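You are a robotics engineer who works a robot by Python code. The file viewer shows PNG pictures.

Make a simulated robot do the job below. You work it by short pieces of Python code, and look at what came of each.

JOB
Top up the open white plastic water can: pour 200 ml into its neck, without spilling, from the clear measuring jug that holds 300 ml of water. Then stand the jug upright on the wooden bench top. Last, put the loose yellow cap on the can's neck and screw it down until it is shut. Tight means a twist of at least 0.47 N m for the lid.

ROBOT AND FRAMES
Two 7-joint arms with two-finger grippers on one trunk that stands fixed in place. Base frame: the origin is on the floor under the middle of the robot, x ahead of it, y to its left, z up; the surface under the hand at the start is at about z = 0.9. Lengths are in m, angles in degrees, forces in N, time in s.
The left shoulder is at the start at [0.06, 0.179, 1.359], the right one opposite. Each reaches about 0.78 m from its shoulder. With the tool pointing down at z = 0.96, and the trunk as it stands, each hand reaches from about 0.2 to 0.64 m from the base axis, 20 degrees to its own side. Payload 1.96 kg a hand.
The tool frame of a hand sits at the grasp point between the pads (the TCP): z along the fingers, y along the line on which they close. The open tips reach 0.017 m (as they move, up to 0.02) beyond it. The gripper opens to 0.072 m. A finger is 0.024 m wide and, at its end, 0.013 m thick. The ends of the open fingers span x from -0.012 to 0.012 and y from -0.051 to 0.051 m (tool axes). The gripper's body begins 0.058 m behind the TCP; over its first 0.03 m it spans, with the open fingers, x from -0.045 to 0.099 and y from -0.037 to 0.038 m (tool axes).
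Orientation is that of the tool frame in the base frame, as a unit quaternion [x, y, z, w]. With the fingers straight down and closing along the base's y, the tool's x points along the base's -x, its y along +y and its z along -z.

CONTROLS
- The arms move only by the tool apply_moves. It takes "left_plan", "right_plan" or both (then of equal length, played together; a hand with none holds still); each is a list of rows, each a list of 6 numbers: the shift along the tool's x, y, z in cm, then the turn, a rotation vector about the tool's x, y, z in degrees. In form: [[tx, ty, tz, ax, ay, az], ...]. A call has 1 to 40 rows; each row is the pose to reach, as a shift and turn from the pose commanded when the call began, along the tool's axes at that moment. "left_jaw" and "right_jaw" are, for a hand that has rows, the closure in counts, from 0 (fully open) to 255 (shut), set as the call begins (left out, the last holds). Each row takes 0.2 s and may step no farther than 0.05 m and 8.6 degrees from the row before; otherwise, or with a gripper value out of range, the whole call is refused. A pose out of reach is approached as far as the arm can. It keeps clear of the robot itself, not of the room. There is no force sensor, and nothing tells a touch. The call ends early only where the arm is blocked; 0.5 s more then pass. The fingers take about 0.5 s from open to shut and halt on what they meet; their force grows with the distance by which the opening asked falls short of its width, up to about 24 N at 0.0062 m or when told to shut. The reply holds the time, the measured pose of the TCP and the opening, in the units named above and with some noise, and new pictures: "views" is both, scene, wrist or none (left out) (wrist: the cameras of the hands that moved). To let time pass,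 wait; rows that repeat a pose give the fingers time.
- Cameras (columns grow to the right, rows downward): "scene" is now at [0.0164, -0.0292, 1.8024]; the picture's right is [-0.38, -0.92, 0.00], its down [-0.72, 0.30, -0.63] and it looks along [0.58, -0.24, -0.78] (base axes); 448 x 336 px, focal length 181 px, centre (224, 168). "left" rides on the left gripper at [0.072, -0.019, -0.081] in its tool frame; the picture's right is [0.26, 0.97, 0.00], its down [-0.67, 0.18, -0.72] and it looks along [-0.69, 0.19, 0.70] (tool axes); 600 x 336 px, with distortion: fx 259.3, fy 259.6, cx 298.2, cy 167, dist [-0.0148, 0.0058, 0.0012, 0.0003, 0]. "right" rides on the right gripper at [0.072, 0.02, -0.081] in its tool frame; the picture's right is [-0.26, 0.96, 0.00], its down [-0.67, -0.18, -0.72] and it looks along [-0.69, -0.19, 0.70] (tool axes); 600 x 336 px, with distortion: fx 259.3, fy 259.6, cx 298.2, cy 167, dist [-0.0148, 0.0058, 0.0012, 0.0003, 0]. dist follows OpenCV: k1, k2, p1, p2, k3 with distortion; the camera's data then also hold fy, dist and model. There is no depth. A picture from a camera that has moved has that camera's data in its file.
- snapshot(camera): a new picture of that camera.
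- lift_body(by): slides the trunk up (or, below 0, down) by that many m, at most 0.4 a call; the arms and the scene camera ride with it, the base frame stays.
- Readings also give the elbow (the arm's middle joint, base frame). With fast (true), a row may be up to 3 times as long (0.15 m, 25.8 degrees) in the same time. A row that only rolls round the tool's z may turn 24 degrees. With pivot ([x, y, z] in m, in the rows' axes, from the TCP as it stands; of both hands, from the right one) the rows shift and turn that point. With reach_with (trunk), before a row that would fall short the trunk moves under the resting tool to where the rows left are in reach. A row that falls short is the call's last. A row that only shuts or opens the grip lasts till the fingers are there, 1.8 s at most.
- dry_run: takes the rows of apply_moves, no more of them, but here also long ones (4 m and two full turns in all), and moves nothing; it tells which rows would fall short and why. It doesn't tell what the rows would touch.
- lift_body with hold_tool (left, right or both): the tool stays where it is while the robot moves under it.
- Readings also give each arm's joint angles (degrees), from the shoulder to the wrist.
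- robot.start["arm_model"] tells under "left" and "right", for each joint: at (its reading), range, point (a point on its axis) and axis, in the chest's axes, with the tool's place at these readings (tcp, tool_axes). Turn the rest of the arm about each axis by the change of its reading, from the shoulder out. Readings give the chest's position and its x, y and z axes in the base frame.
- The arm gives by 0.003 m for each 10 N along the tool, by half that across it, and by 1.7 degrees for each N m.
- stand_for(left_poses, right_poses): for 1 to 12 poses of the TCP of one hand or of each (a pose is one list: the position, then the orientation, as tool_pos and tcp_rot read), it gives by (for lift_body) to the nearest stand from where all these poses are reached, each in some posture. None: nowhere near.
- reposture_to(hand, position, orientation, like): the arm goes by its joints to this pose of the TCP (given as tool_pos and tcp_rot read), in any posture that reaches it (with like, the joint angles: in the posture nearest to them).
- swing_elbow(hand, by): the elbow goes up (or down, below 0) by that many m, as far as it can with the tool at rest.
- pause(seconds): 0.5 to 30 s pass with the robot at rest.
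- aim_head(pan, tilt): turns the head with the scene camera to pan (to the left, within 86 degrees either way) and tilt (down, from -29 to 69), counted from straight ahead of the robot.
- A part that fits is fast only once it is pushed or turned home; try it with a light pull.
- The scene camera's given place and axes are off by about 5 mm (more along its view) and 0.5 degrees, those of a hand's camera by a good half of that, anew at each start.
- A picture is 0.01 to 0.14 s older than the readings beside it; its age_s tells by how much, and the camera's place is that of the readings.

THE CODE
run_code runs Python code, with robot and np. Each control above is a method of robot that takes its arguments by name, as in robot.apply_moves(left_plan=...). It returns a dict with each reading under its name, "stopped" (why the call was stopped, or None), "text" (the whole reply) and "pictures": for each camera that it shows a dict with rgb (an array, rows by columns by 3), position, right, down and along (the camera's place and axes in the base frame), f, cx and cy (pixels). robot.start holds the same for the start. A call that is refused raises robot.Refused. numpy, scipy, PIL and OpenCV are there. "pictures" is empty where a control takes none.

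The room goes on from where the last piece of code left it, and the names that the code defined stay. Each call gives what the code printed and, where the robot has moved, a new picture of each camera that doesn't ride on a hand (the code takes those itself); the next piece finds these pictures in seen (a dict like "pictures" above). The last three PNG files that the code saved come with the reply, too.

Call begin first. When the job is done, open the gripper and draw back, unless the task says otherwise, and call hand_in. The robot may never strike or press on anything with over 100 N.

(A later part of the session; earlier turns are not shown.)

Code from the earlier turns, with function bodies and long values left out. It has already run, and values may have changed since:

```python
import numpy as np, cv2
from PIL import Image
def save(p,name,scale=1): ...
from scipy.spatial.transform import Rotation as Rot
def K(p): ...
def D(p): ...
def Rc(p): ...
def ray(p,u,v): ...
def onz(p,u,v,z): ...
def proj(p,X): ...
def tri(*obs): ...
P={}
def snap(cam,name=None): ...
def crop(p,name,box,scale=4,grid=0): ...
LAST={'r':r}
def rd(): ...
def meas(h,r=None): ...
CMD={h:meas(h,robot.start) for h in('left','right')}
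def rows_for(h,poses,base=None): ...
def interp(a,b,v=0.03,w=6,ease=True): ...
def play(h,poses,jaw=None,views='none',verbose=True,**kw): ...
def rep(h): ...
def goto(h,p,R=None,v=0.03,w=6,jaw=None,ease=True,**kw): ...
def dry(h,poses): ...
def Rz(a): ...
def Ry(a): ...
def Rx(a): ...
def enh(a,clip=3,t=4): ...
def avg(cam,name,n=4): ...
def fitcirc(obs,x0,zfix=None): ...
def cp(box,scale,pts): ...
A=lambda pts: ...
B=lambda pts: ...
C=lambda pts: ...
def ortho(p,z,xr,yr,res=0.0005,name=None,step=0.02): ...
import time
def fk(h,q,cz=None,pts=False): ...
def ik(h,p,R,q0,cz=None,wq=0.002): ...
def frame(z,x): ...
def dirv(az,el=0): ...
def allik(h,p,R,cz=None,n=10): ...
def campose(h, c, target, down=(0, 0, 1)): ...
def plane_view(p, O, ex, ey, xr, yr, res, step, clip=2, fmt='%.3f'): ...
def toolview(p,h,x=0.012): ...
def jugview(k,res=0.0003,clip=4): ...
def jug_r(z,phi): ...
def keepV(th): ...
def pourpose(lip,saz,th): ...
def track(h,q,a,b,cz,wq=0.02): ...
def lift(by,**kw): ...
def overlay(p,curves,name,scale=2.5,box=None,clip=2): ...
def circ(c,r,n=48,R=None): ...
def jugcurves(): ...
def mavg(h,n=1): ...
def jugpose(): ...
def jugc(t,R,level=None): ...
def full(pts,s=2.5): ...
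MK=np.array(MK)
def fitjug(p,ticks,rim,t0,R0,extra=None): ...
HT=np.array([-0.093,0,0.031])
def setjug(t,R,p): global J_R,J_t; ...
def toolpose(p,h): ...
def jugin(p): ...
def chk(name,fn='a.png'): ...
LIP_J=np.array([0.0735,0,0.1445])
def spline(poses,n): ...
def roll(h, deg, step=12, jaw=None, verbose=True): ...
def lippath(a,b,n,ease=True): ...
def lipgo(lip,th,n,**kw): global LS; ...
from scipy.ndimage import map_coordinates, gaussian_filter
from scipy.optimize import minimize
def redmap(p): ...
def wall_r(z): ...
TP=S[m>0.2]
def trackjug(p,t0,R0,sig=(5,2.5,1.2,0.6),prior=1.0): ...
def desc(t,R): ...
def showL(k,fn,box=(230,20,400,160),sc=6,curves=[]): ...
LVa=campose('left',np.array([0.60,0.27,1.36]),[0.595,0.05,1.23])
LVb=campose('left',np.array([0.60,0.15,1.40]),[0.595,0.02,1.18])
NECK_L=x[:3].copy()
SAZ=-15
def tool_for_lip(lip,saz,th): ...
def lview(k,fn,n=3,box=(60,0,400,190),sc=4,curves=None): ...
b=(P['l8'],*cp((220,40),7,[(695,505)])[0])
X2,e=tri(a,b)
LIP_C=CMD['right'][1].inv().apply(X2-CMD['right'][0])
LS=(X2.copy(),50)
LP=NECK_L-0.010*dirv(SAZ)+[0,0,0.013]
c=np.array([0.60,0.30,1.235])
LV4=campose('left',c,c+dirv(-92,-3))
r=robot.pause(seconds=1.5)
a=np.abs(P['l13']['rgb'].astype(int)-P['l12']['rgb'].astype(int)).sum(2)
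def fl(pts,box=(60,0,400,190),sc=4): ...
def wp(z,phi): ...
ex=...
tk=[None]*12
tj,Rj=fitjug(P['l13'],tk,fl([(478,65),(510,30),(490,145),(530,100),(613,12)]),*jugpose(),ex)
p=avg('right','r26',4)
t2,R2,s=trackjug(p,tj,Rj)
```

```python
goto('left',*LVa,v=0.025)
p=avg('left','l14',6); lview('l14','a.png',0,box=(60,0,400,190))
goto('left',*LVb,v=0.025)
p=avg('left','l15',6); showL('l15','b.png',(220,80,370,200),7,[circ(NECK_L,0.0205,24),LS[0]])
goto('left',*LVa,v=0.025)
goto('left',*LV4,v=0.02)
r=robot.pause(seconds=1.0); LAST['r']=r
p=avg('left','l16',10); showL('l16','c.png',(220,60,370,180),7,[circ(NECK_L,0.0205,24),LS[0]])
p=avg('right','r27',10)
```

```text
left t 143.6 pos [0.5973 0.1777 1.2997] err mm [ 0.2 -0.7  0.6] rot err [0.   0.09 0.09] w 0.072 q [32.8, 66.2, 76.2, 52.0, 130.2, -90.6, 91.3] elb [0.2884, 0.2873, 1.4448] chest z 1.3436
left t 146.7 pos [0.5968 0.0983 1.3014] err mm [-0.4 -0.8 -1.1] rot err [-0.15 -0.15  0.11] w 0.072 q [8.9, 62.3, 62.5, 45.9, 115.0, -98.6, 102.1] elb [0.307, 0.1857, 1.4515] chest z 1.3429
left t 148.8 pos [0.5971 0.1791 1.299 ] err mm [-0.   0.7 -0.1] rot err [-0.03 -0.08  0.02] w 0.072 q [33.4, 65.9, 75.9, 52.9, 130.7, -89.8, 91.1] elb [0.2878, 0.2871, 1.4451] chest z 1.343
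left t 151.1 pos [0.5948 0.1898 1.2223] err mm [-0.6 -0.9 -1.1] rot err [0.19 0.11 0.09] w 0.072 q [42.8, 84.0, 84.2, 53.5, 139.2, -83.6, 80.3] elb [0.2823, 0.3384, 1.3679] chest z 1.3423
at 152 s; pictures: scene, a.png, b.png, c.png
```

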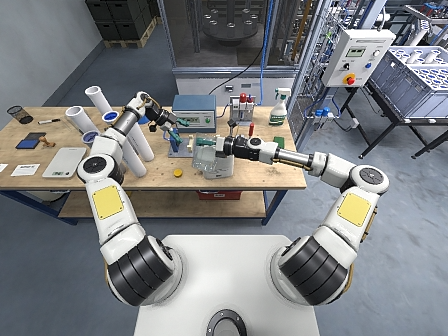

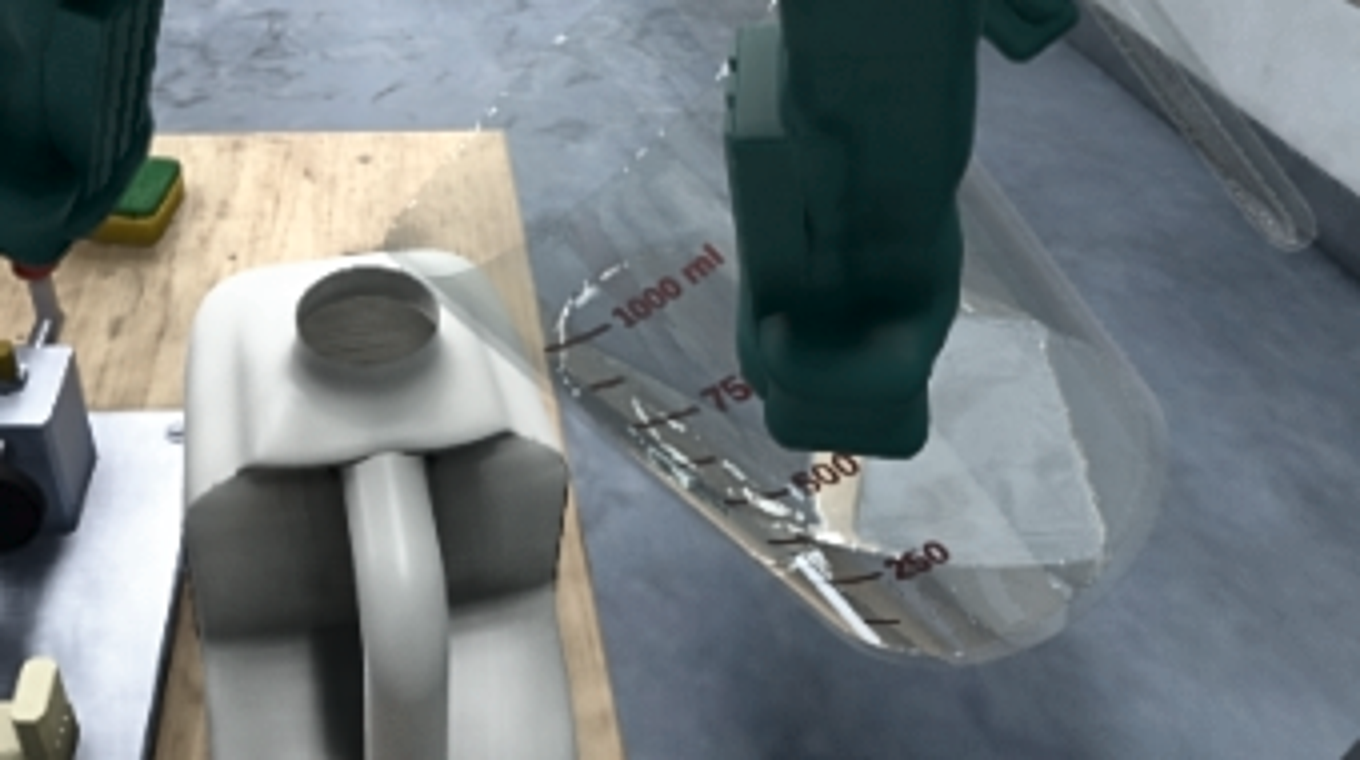

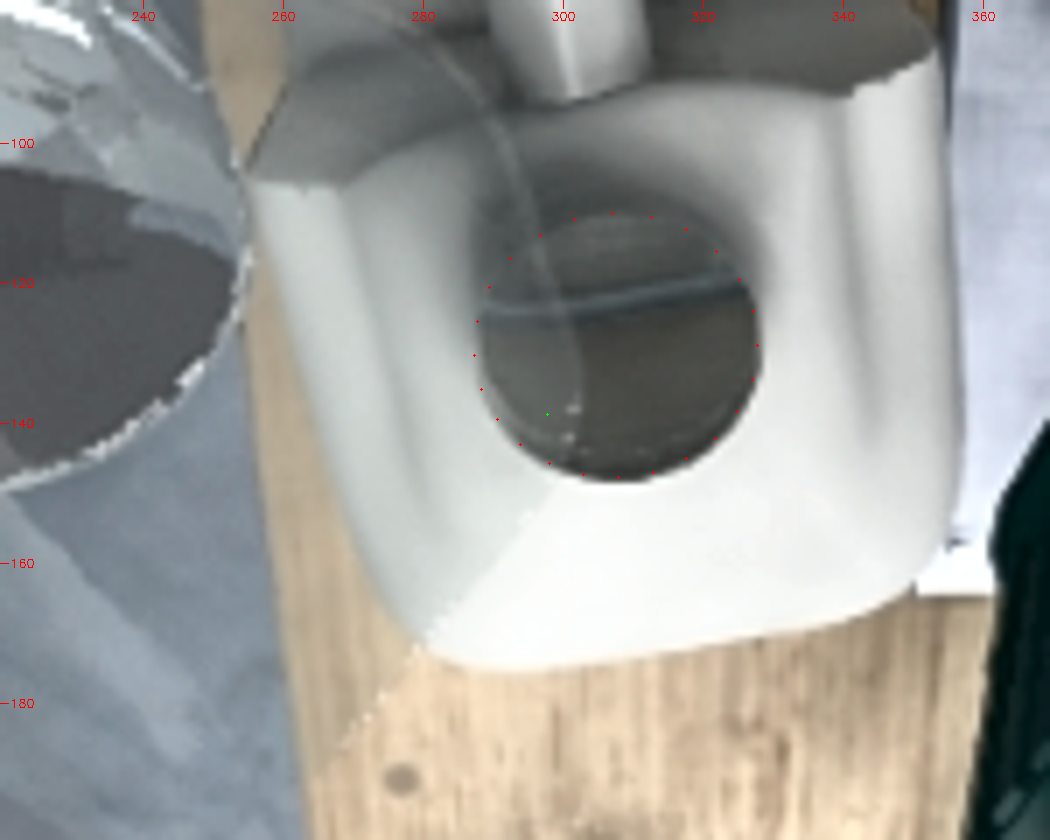

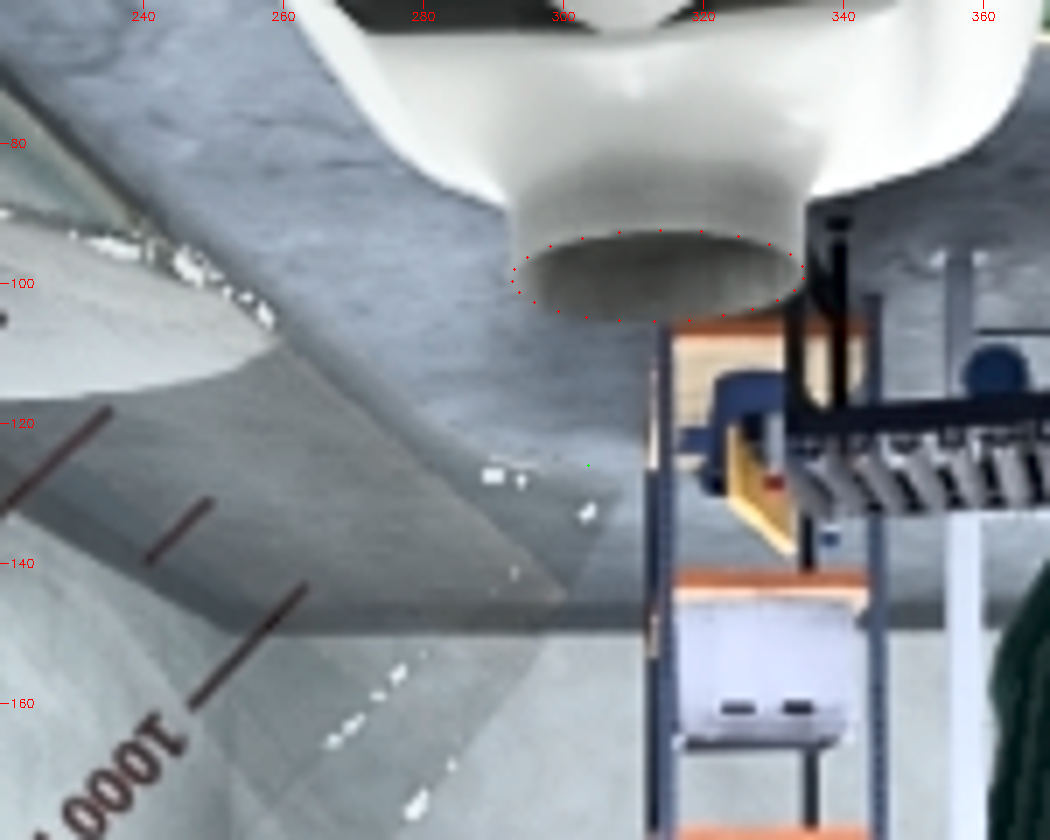

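```python
X3,e=tri((P['l15'],*cp((220,80),7,[(581,412)])[0]),(P['l16'],*cp((220,60),7,[(622,484)])[0])); print('lip',X3,e,(X3-NECK_L)*1000)
a13={'1000t':(609,124),'1000s':(543,194),'875t':(634,207),'875s':(597,242),'750t':(724,229),'750s':(654,294),'250t':(991,478),'250s':(916,528),'125t':(1036,571),'125s':(991,597)}
a14={'1000t':(609,326),'1000s':(546,350),'875t':(624,380),'875s':(588,391),'750t':(698,409),'750s':(630,428),'250t':(879,576),'250s':(828,582),'125t':(899,622),'125s':(865,622)}
TK={k:tri((P['l13'],*fl([a13[k]])[0]),(P['l14'],*fl([a14[k]])[0])) for k in a13}
mod={'1000t':MK[0],'1000s':MK[1],'875t':MK[2],'875s':MK[3],'750t':MK[4],'750s':MK[5],'250t':wp(0.0373,83.3),'250s':wp(0.0373,65),'125t':wp(0.0215,75.3),'125s':wp(0.0215,65)}
Aw=np.array([TK[k][0] for k in a13]+[X3]*3); Bm=np.array([mod[k] for k in a13]+[LIP_J]*3)
Rj,_=Rot.align_vectors(Aw-Aw.mean(0),Bm-Bm.mean(0)); tj=Aw.mean(0)-Rj.apply(Bm.mean(0)); desc(tj,Rj)
for k,a,b in zip(list(a13)+['lip'],Aw,Bm): print(k,Rj.inv().apply(a-tj),np.round((Rj.inv().apply(a-tj)-b)*1000,1),TK[k][1] if k in TK else '')
lview('l16','a.png',0,curves=jugc(tj,Rj)+[tj+Rj.apply(MK)])
lview('l14','b.png',0,curves=jugc(tj,Rj)+[tj+Rj.apply(MK)])
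```

```text
lip [0.5972 0.0511 1.1835] [0.0001, 0.0001] [-5.1517  4.117  29.8948]
tilt 47.77 toward az -20.2; spout side roll 2.0; lip [0.5978 0.0509 1.1838] lip-neck mm [-4.2  4.9 22.8]
1000t [0.0062 0.0562 0.1212] [ 0.  -0.6  0. ] [0.0003, 0.0003]
1000s [0.0238 0.0522 0.1213] [ 0.4  0.9 -0.2] [0.0003, 0.0003]
875t [0.0139 0.0545 0.1084] [0.1 0.4 0. ] [0.0002, 0.0002]
875s [0.0233 0.0527 0.1088] [-0.4  1.6  0.9] [0.0004, 0.0004]
750t [0.0062 0.0548 0.0953] [-0.7 -1.   1. ] [0.0003, 0.0003]
750s [0.0233 0.0514 0.0957] [-0.4  0.5  1.5] [0.0006, 0.0006]
250t [0.0067 0.0504 0.0375] [ 0.8 -0.2  0.2] [0.0001, 0.0001]
250s [0.0212 0.0455 0.0363] [-0.3 -0.7 -1. ] [0.0011, 0.0011]
125t [0.0131 0.048  0.0215] [ 0.4 -0.3 -0. ] [0.0, 0.0]
125s [0.0217 0.0448 0.0211] [ 0.6 -0.3 -0.4] [0.0002, 0.0002]
lip [ 0.0733 -0.0001  0.1438] [-0.2 -0.1 -0.7]
at 152 s; pictures: a.png, b.png
```

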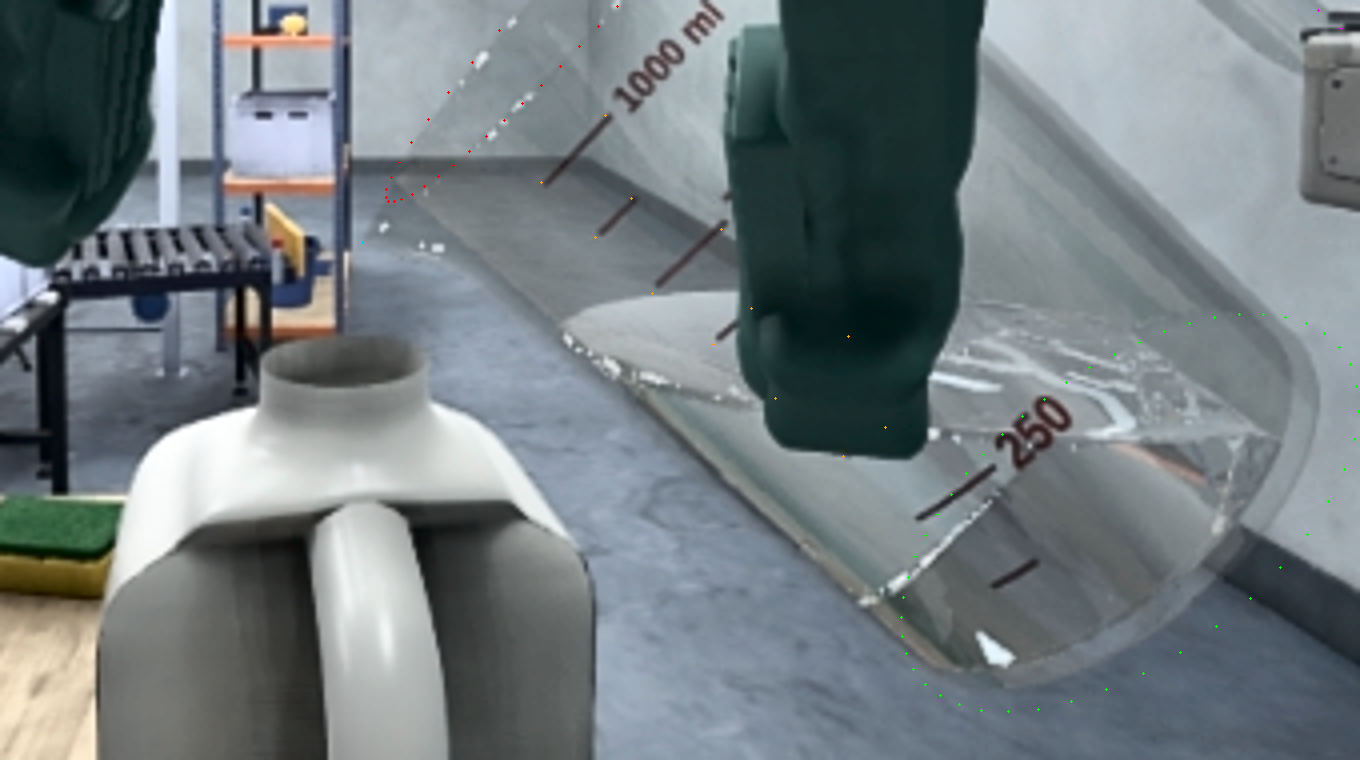

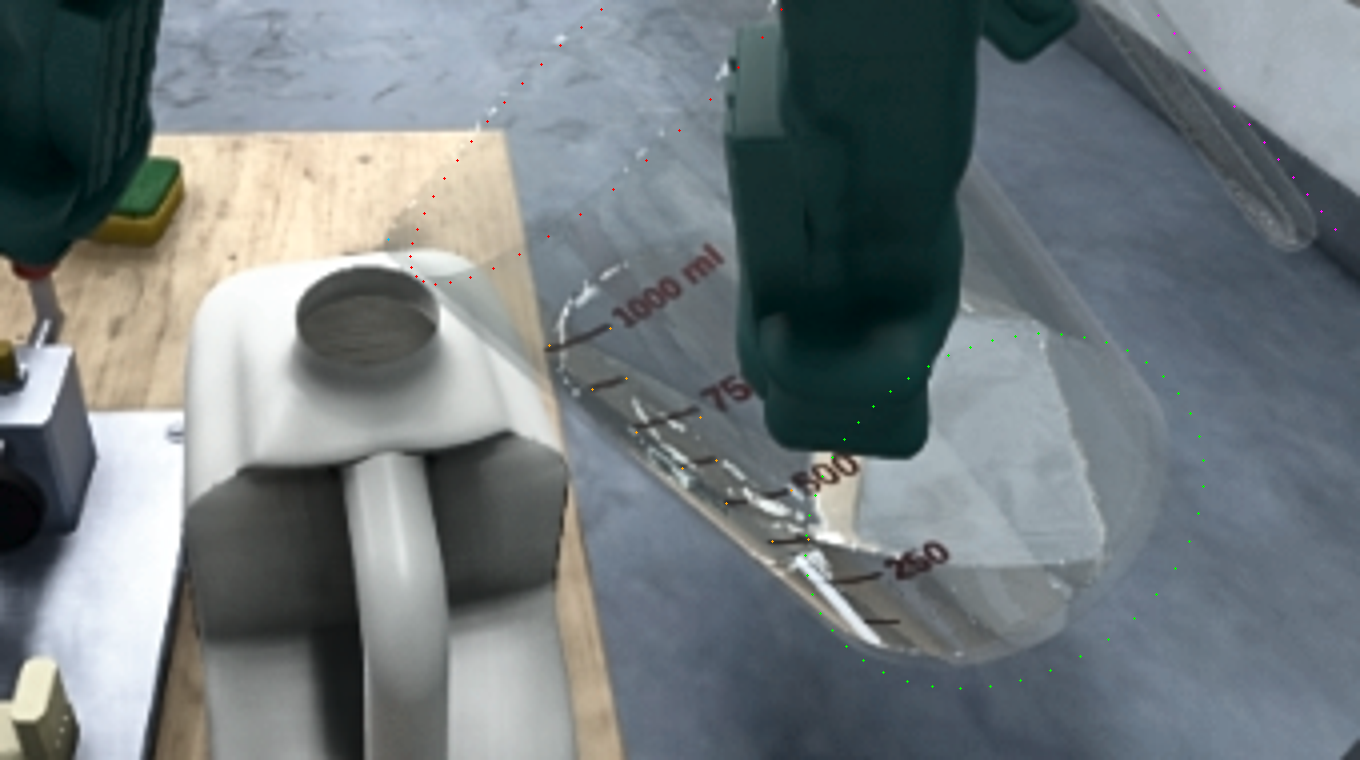

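```python
cen=np.array([0.012,0.052,0.085]); Rref=Rj*Ry(-1.5); tref=tj+Rj.apply(cen)-Rref.apply(cen)
LIP_R=Rref.inv().apply(X3-tref); print(LIP_R)
def fproj(p,X):
    c=(X-p['position'])@Rc(p); x=c[:,0]/c[:,2]; y=c[:,1]/c[:,2]; r2=x*x+y*y; k1,k2,p1,p2,_=p['dist']; f=1+k1*r2+k2*r2*r2
    return np.c_[p['f']*(x*f+2*p1*x*y+p2*(r2+2*x*x))+p['cx'],p['fy']*(y*f+p1*(r2+2*y*y)+2*p2*x*y)+p['cy']]
def mktemplate(p,t,R,z0,z1,thr=0.15):
    ph,zz=np.meshgrid(np.radians(np.arange(56,125,0.6)),np.arange(z0,z1,0.0005))
    S=np.stack([wall_r(zz)*np.cos(ph),wall_r(zz)*np.sin(ph),zz],-1).reshape(-1,3)
    uv=fproj(p,t+R.apply(S)); m=map_coordinates(redmap(p),[uv[:,1],uv[:,0]],order=1); return S[m>thr],m[m>thr]
TL,WL=mktemplate(P['l16'],tref,Rref,0.015,0.13)
pr=P['r27']; t2,R2,s=trackjug(pr,t2,R2); TR,WR=mktemplate(pr,t2,R2,0.06,0.13); print(len(TL),len(TR))
PRREF={k:v for k,v in pr.items() if k!='rgb'}; t2ref,R2ref=t2,R2
ptr,Rtr=toolpose(pr,'right'); JT=Rtr.inv().apply(tref-ptr); JR=Rtr.inv()*Rref
PIV=np.array([-0.0955,0,0.115])
def appl(t,R,x,c=PIV):
    R1=R*Rot.from_rotvec(np.radians(x[:3])); return t+R.apply(c+x[3:]*.001)-R1.apply(c),R1
def optim(f,x,sigs,rm):
    for s in sigs:
        b=gaussian_filter(rm,s); o=minimize(lambda x:f(x,b,s),x,method='Powell',options=dict(xtol=.05,ftol=1e-4)); x=o.x
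    return x,-o.fun
XR=np.zeros(6)
def track_right(p):
    global XR
    def f(x,b,s):
        t,R=appl(t2ref,R2ref,x); uv=fproj(PRREF,t+R.apply(TR)); return -np.average(map_coordinates(b,[uv[:,1],uv[:,0]],order=1),weights=WR)*s**.8+0.002*(x[3:]@x[3:])+0.0005*((x[:3]-XR[:3])@(x[:3]-XR[:3]))
    XR,s=optim(f,XR,(3,1.0),redmap(p)); return XR,s
LREF={k:v for k,v in P['l16'].items() if k!='rgb'}
NT=cv2.cvtColor(P['l16']['rgb'][50:92,280:345],cv2.COLOR_RGB2GRAY)
def neckshift(p):
    gq=cv2.cvtColor(np.asarray(p['rgb']).astype('uint8')[35:107,265:360],cv2.COLOR_RGB2GRAY); c=cv2.matchTemplate(gq,NT,cv2.TM_CCOEFF_NORMED)
    c=cv2.resize(c,None,fx=4,fy=4,interpolation=cv2.INTER_CUBIC); j,i=np.unravel_index(c.argmax(),c.shape); return np.array([(i+.5)/4-.5-15,(j+.5)/4-.5-15])
HIST=[]
def measure(tag=''):
    pr=snap('right'); pl=snap('left'); x,sr=track_right(pr)
    pt,Rt=toolpose(pr,'right'); t,R=appl(pt+Rt.apply(JT),Rt*JR,x)
    ns=neckshift(pl); L=dict(LREF); L['cx']+=ns[0]; L['cy']+=ns[1]
    ex,ey=np.array(L['right']),np.array(L['down'])
    def pose(y):
        t1,R1=appl(t,R,np.array([0,y[2],0,0,0,0]),cen); return t1+(ex*y[0]+ey*y[1])*.001,R1
    def f(y,b,s):
        t1,R1=pose(y); uv=fproj(L,t1+R1.apply(TL)); return -np.average(map_coordinates(b,[uv[:,1],uv[:,0]],order=1),weights=WL)*s**.8+0.0003*(y@y)
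    y,sl=optim(f,np.zeros(3),(3,0.8),redmap(pl)); t1,R1=pose(y)
    lip=t1+R1.apply(LIP_R); th=np.degrees(np.arccos(R1.apply([0,0,1])[2]))
    m=dict(t=t1,R=R1,lip=lip,th=th,pl=pl,pr=pr,L=L,sl=sl,sr=sr,ns=ns,time=rd()['time_s'],y=y); HIST.append(m)
    print(tag,'t %.1f th %.2f'%(m['time'],th),'lip',np.round((lip-NECK_L)*1000,1),'inhand',np.round(x,1),'leftfix',np.round(y,1),'neck px',np.round(ns,1),'sc %.2f %.2f'%(sr,sl),'w',rd()['right_width'])
    return m
def mview(m,sc=3,box=(60,0,400,190),marks=True):
    p=dict(m['L']); p['rgb']=m['pl']['rgb']
    return overlay(p,[m['t']+m['R'].apply(TL[::12]),m['lip'],circ(NECK_L,0.0205,16)] if marks else [],None,sc,box,2)[::-1,::-1]
AX=dirv(SAZ+90)
def step(m,lip,th,n,gain=1.0):
    p0,R0=CMD['right']; l0=m['lip']; dl=(np.array(lip)-l0)*gain; out=[]
    for i in range(1,n+1):
        s=i/n; s=s*s*(3-2*s) if n>4 else s; Q=Rot.from_rotvec(AX*np.radians((th-m['th'])*s)); out.append((l0+dl*s+Q.apply(p0-l0),Q*R0))
    return play('right',out,verbose=False)
def target(th): return NECK_L-0.008*dirv(-18)+[0,0,np.interp(th,[46,56,62,70],[0.031,0.021,0.017,0.016])]
t0=time.time(); m=measure(); print(time.time()-t0)
for th in(48,50,52):
    step(m,target(th),th,5); m=measure()
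Image.fromarray(mview(m,4)).save('a.png')
```

```text
[ 0.0748 -0.0001  0.1422]
653 773
 t 152.1 th 46.23 lip [-5.2  4.1 30. ] inhand [ 0. -0. -0.  0.  0.  0.] leftfix [-0.1  0.1 -0. ] neck px [ 0.1 -0.1] sc 0.24 0.20 w 0.0094
2.349456548690796
 t 153.4 th 48.17 lip [-7.5  2.9 27.8] inhand [-0.  0.  0.  0. -0. -0.] leftfix [-1.1  0.4  0.1] neck px [-0.1  0.1] sc 0.22 0.20 w 0.0094
 t 155.4 th 49.70 lip [-7.2  2.4 28. ] inhand [-0.1  0.  -0.   0.  -0.  -0. ] leftfix [-1.5  0.4  0.1] neck px [ 0.1 -0.1] sc 0.22 0.20 w 0.0094
 t 157.4 th 51.95 lip [-6.8  4.2 25.2] inhand [-0.1 -0.  -0.   0.  -0.  -0. ] leftfix [-0.6 -0.1  0.1] neck px [-0.1 -0.1] sc 0.20 0.20 w 0.0094
at 158 s; pictures: scene, a.png
```

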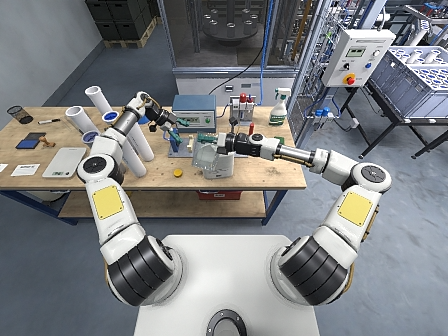

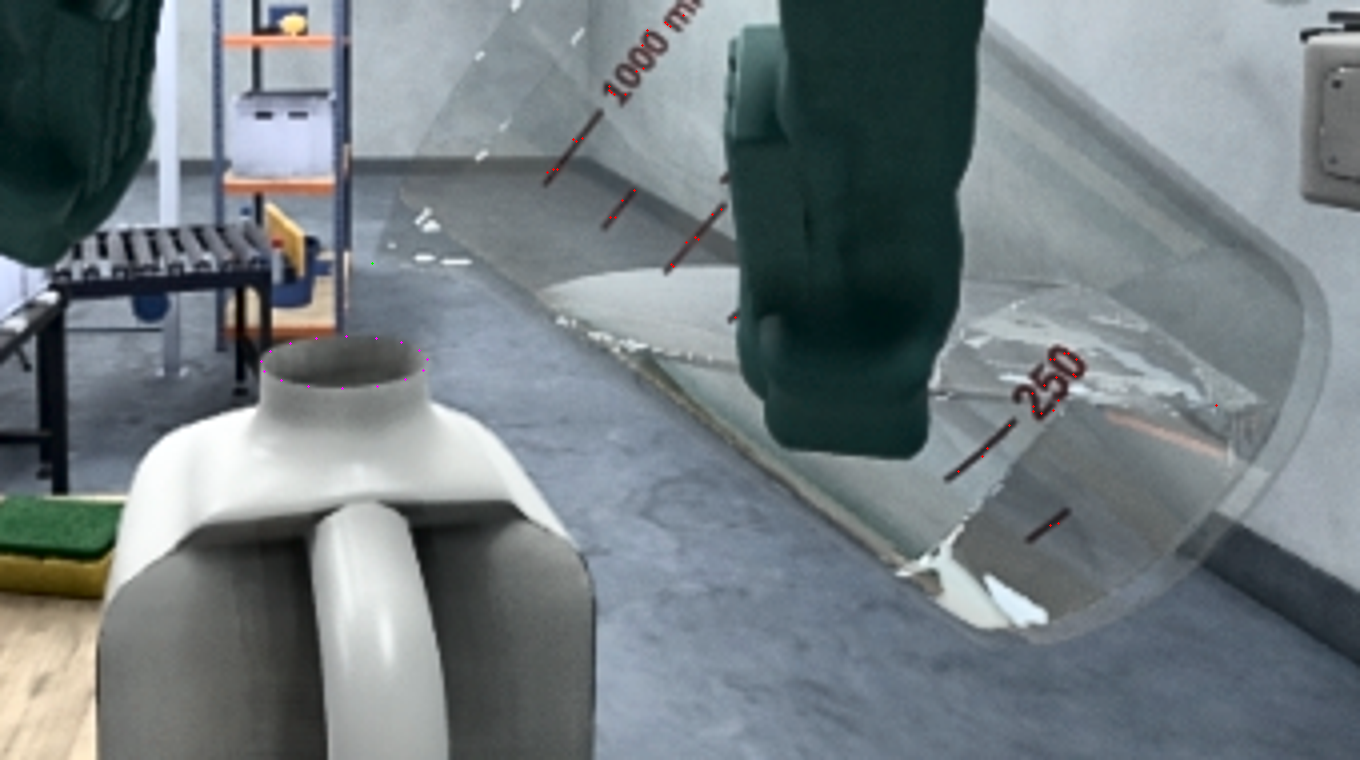

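```python
H0=len(HIST)
for th in(54,55.5,57,58,59):
    step(m,target(th),th,5); m=measure()
    if np.hypot(*(m['lip']-target(th))[:2])>0.007 or np.abs(m['ns']).max()>2: print('off target'); break
m=measure()
step(m,target(53),53,6); m=measure()
ims=[mview(q,3,(170,40,370,160),False) for q in HIST[H0+1:H0+7]]
while len(ims)<6: ims.append(ims[-1]*0)
Image.fromarray(np.vstack([np.hstack(ims[:2]),np.hstack(ims[2:4]),np.hstack(ims[4:6])])).save('a.png')
```

```text
t 159.2 th 54.00 lip [-9.1  0.4 22.4] inhand [-0.1 -0.  -0.   0.1 -0.  -0. ] leftfix [-0.3 -0.3 -0.1] neck px [ 0.1 -0.4] sc 0.20 0.20 w 0.0094
 t 161.7 th 55.64 lip [-7.   2.6 21.3] inhand [-0.1 -0.  -0.1  0.1  0.   0. ] leftfix [ 0.4 -0.1  0.1] neck px [ 0.1 -0.4] sc 0.20 0.20 w 0.0094
 t 163.5 th 56.98 lip [-7.3  4.  20.3] inhand [-0.1 -0.  -0.1  0.1  0.   0. ] leftfix [-0.7  1.1  0.1] neck px [ 0.1 -0.4] sc 0.20 0.19 w 0.0094
 t 165.4 th 57.65 lip [-8.5  2.4 19.9] inhand [-0.1 -0.1 -0.1  0.1  0.   0. ] leftfix [ 0.1 -0.5  0. ] neck px [ 0.1 -0.4] sc 0.20 0.21 w 0.0094
 t 167.3 th 58.96 lip [-8.3  2.4 19.4] inhand [-0.1 -0.1 -0.1  0.1  0.   0. ] leftfix [-1.1  0.   0. ] neck px [ 0.1 -0.4] sc 0.19 0.20 w 0.0094
 t 167.3 th 58.95 lip [-8.2  2.4 19.5] inhand [-0.1 -0.1 -0.1  0.1  0.   0. ] leftfix [-1.1  0.   0. ] neck px [ 0.1 -0.4] sc 0.19 0.19 w 0.0094
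 t 171.6 th 53.38 lip [-7.3  2.5 23.4] inhand [-0.1 -0.1 -0.1  0.1  0.   0. ] leftfix [ 1.2  0.1 -0.1] neck px [ 0.1 -0.4] sc 0.21 0.20 w 0.0094
at 172 s; pictures: scene, a.png
```

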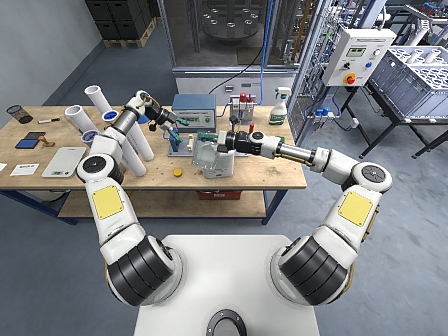

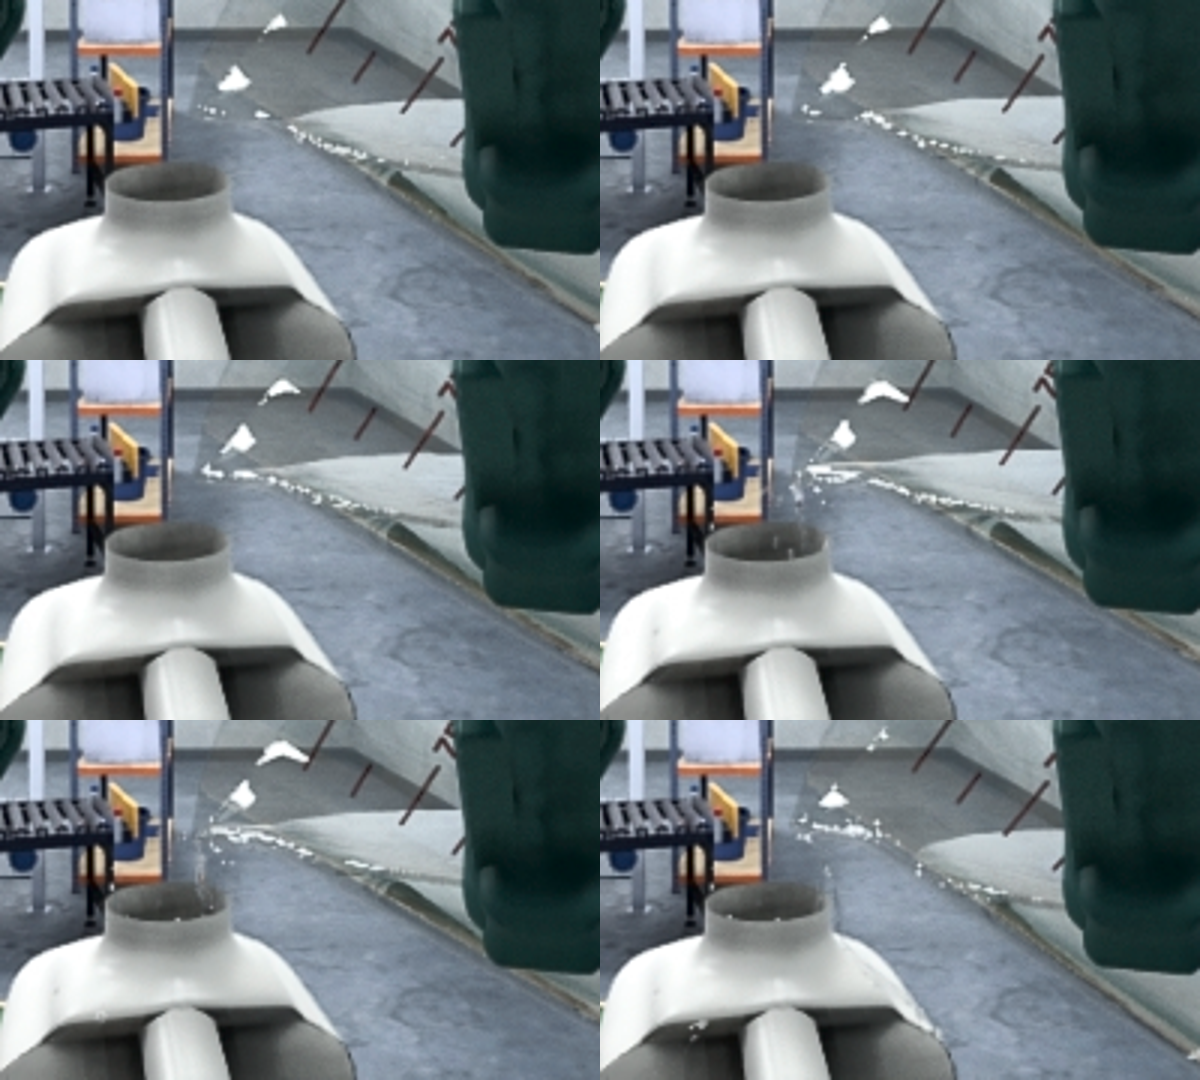

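```python
def zoom(p,box,sc,clip=1.5): 
    return overlay(p,[],None,sc,box,clip)[::-1,::-1]
box=(245,50,350,150)
Image.fromarray(np.hstack([zoom(HIST[H0+4]['pl'],box,7),zoom(HIST[H0+5]['pl'],box,7)])).save('a.png')
p=avg('left','l17',4)
box=(200,0,380,150)
Image.fromarray(np.hstack([zoom(HIST[H0+6]['pl'],box,4.3),zoom(p,box,4.3)])).save('b.png')
lview('l17','c.png',0)
```

```text
at 172 s; pictures: a.png, b.png, c.png
```

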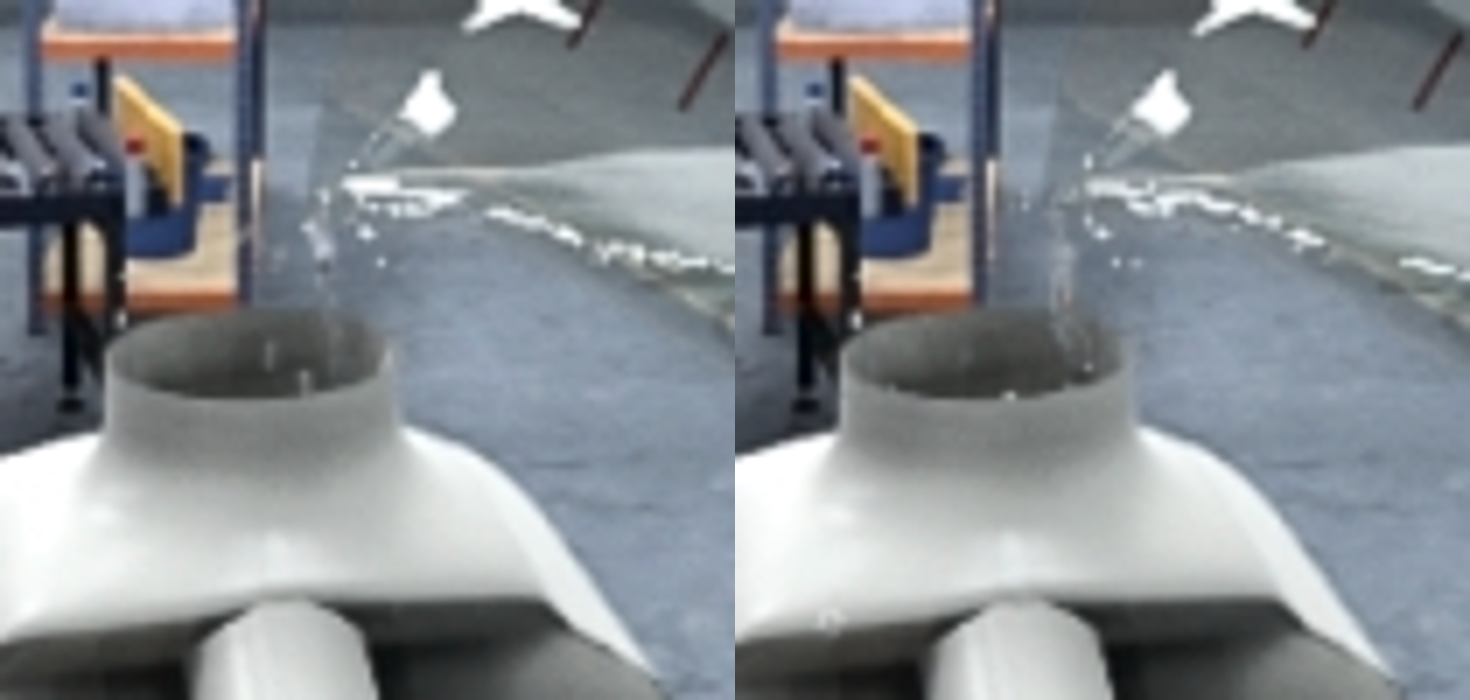

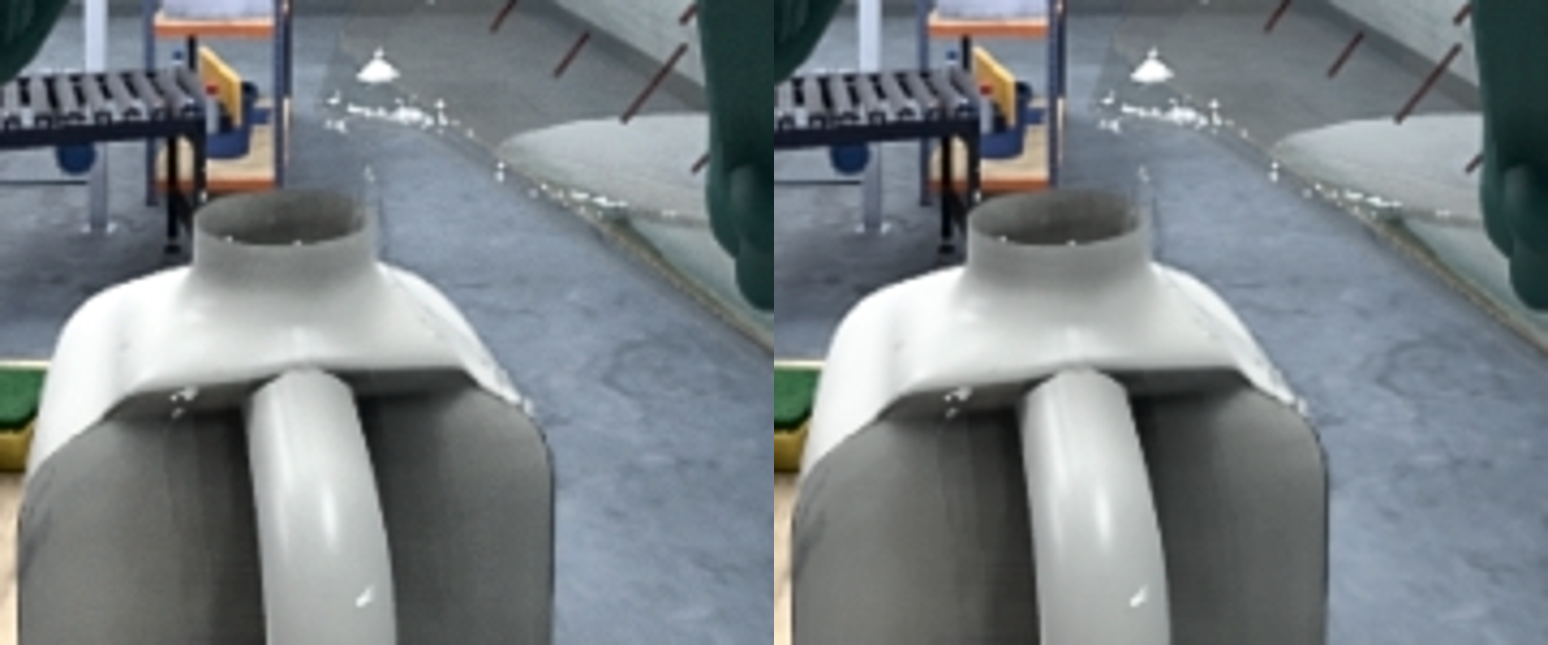

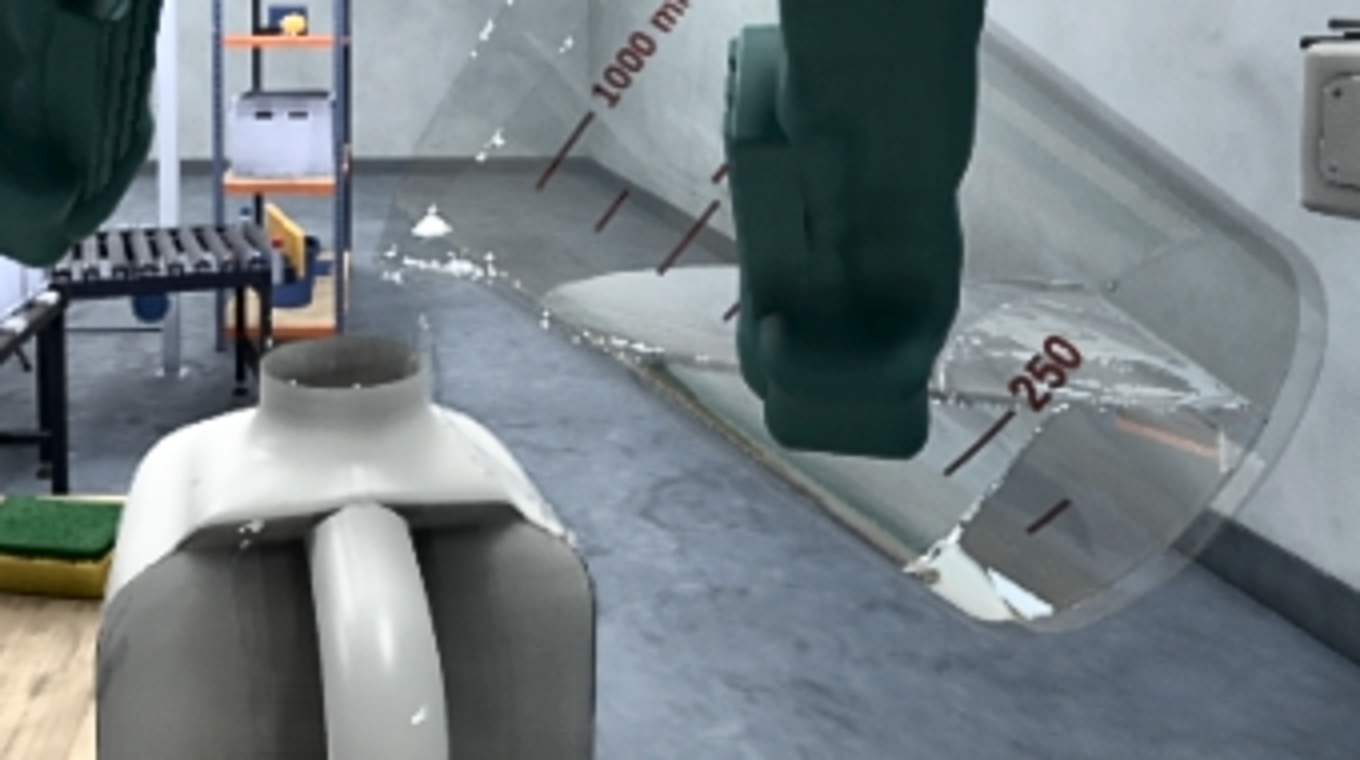

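```python
ZB=0.0055
def rin(z): return 0.0495+0.05*(z-ZB)
G=np.mgrid[-0.06:0.076:0.001,-0.06:0.06:0.001,ZB+0.00025:0.1435:0.0005].reshape(3,-1).T+[0.0005,0.0005,0]
def rin2(z,phi): return rin(z)+0.0165*np.clip((z-0.108)/0.035,0,1)**1.6*np.clip(1-np.abs(phi)/np.radians(35),0,1)
G=G[np.hypot(G[:,0],G[:,1])<rin2(G[:,2],np.arctan2(G[:,1],G[:,0]))]
def vol(t,R,zw): return ((G@R.as_matrix()[2]+t[2])<zw).sum()*0.0005
def level(t,R,V): return np.partition(G@R.as_matrix()[2]+t[2],int(V/0.0005))[int(V/0.0005)]
def waterline(t,R,zw):
    n=R.as_matrix()[2]; out=[]
    for ph in np.radians(np.arange(-180,180,3.)):
        zs=np.linspace(ZB,0.143,400); r_=rin2(zs,ph); pts=np.c_[r_*np.cos(ph),r_*np.sin(ph),zs]; h=pts@n+t[2]-zw
        if h[0]<0<h[-1]: out.append(pts[np.argmin(np.abs(h))])
    for y in np.arange(-0.05,0.05,0.004):
        if abs(n[0])>1e-3:
            x=(zw-t[2]-n[1]*y-n[2]*ZB)/n[0]
            if np.hypot(x,y)<rin(ZB): out.append([x,y,ZB])
    return t+R.apply(np.array(out))
def wview(m,V,sc=4.4,box=(60,10,400,190),t=None,R=None):
    t=m['t'] if t is None else t; R=m['R'] if R is None else R
    p=dict(m['L']); p['rgb']=m['pl']['rgb']
    cs=[waterline(t,R,level(t,R,V)),circ(t+R.apply([0,0,ZB]),rin(ZB),60,R),circ(t+R.apply([0,0,0.1435]),0.058,60,R),np.vstack([t+R.apply([[s*rin2(z,0 if s>0 else 3),0,z] for z in np.arange(ZB,0.143,0.004)]) for s in(1,-1)])]
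    return overlay(p,cs,None,sc,box,2)[::-1,::-1]
Image.fromarray(wview(HIST[0],300)).save('a.png'); Image.fromarray(wview(HIST[H0+1],300)).save('b.png')
```

```text
at 172 s; pictures: a.png, b.png
```

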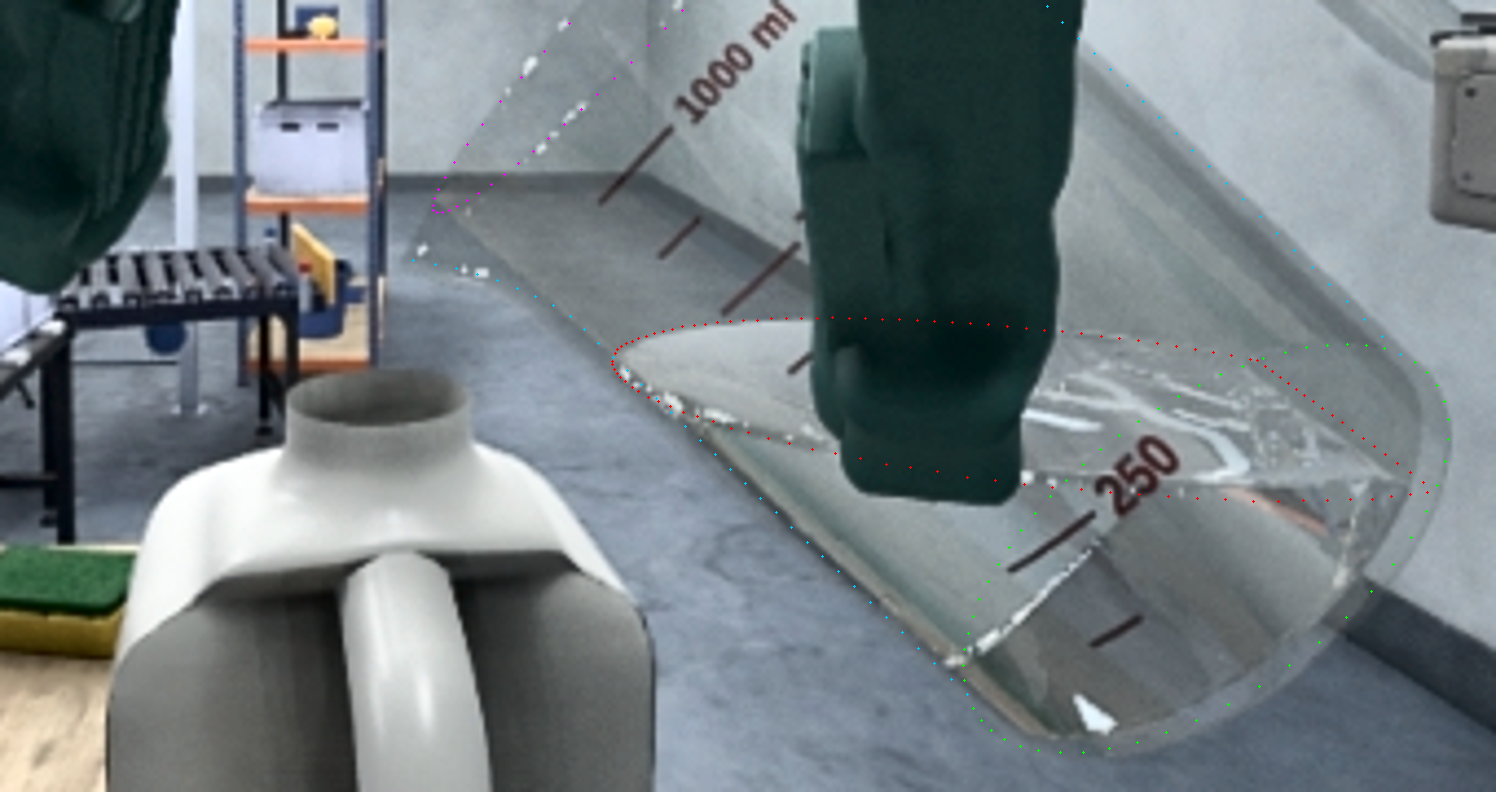

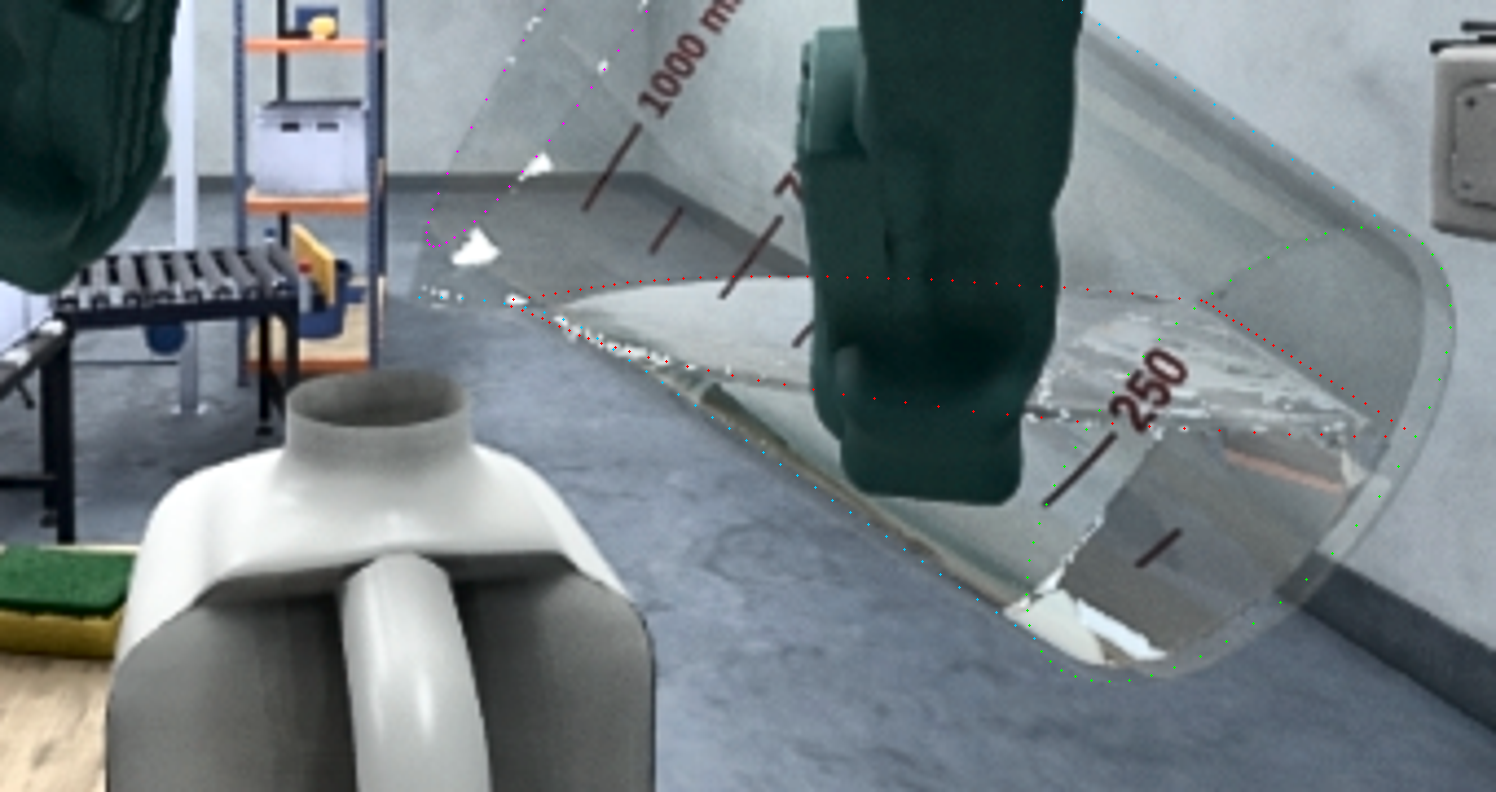

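```python
BX=(60,10,180,150)
def bz(m,sc=6.2): return overlay(dict(m['pl']),[],None,sc,BX,4)[::-1,::-1]
Image.fromarray(np.hstack([overlay(P['l16'],[],None,6.2,BX,4)[::-1,::-1],bz(HIST[H0+1])])).save('a.png')
```

```text
at 172 s; pictures: a.png
```

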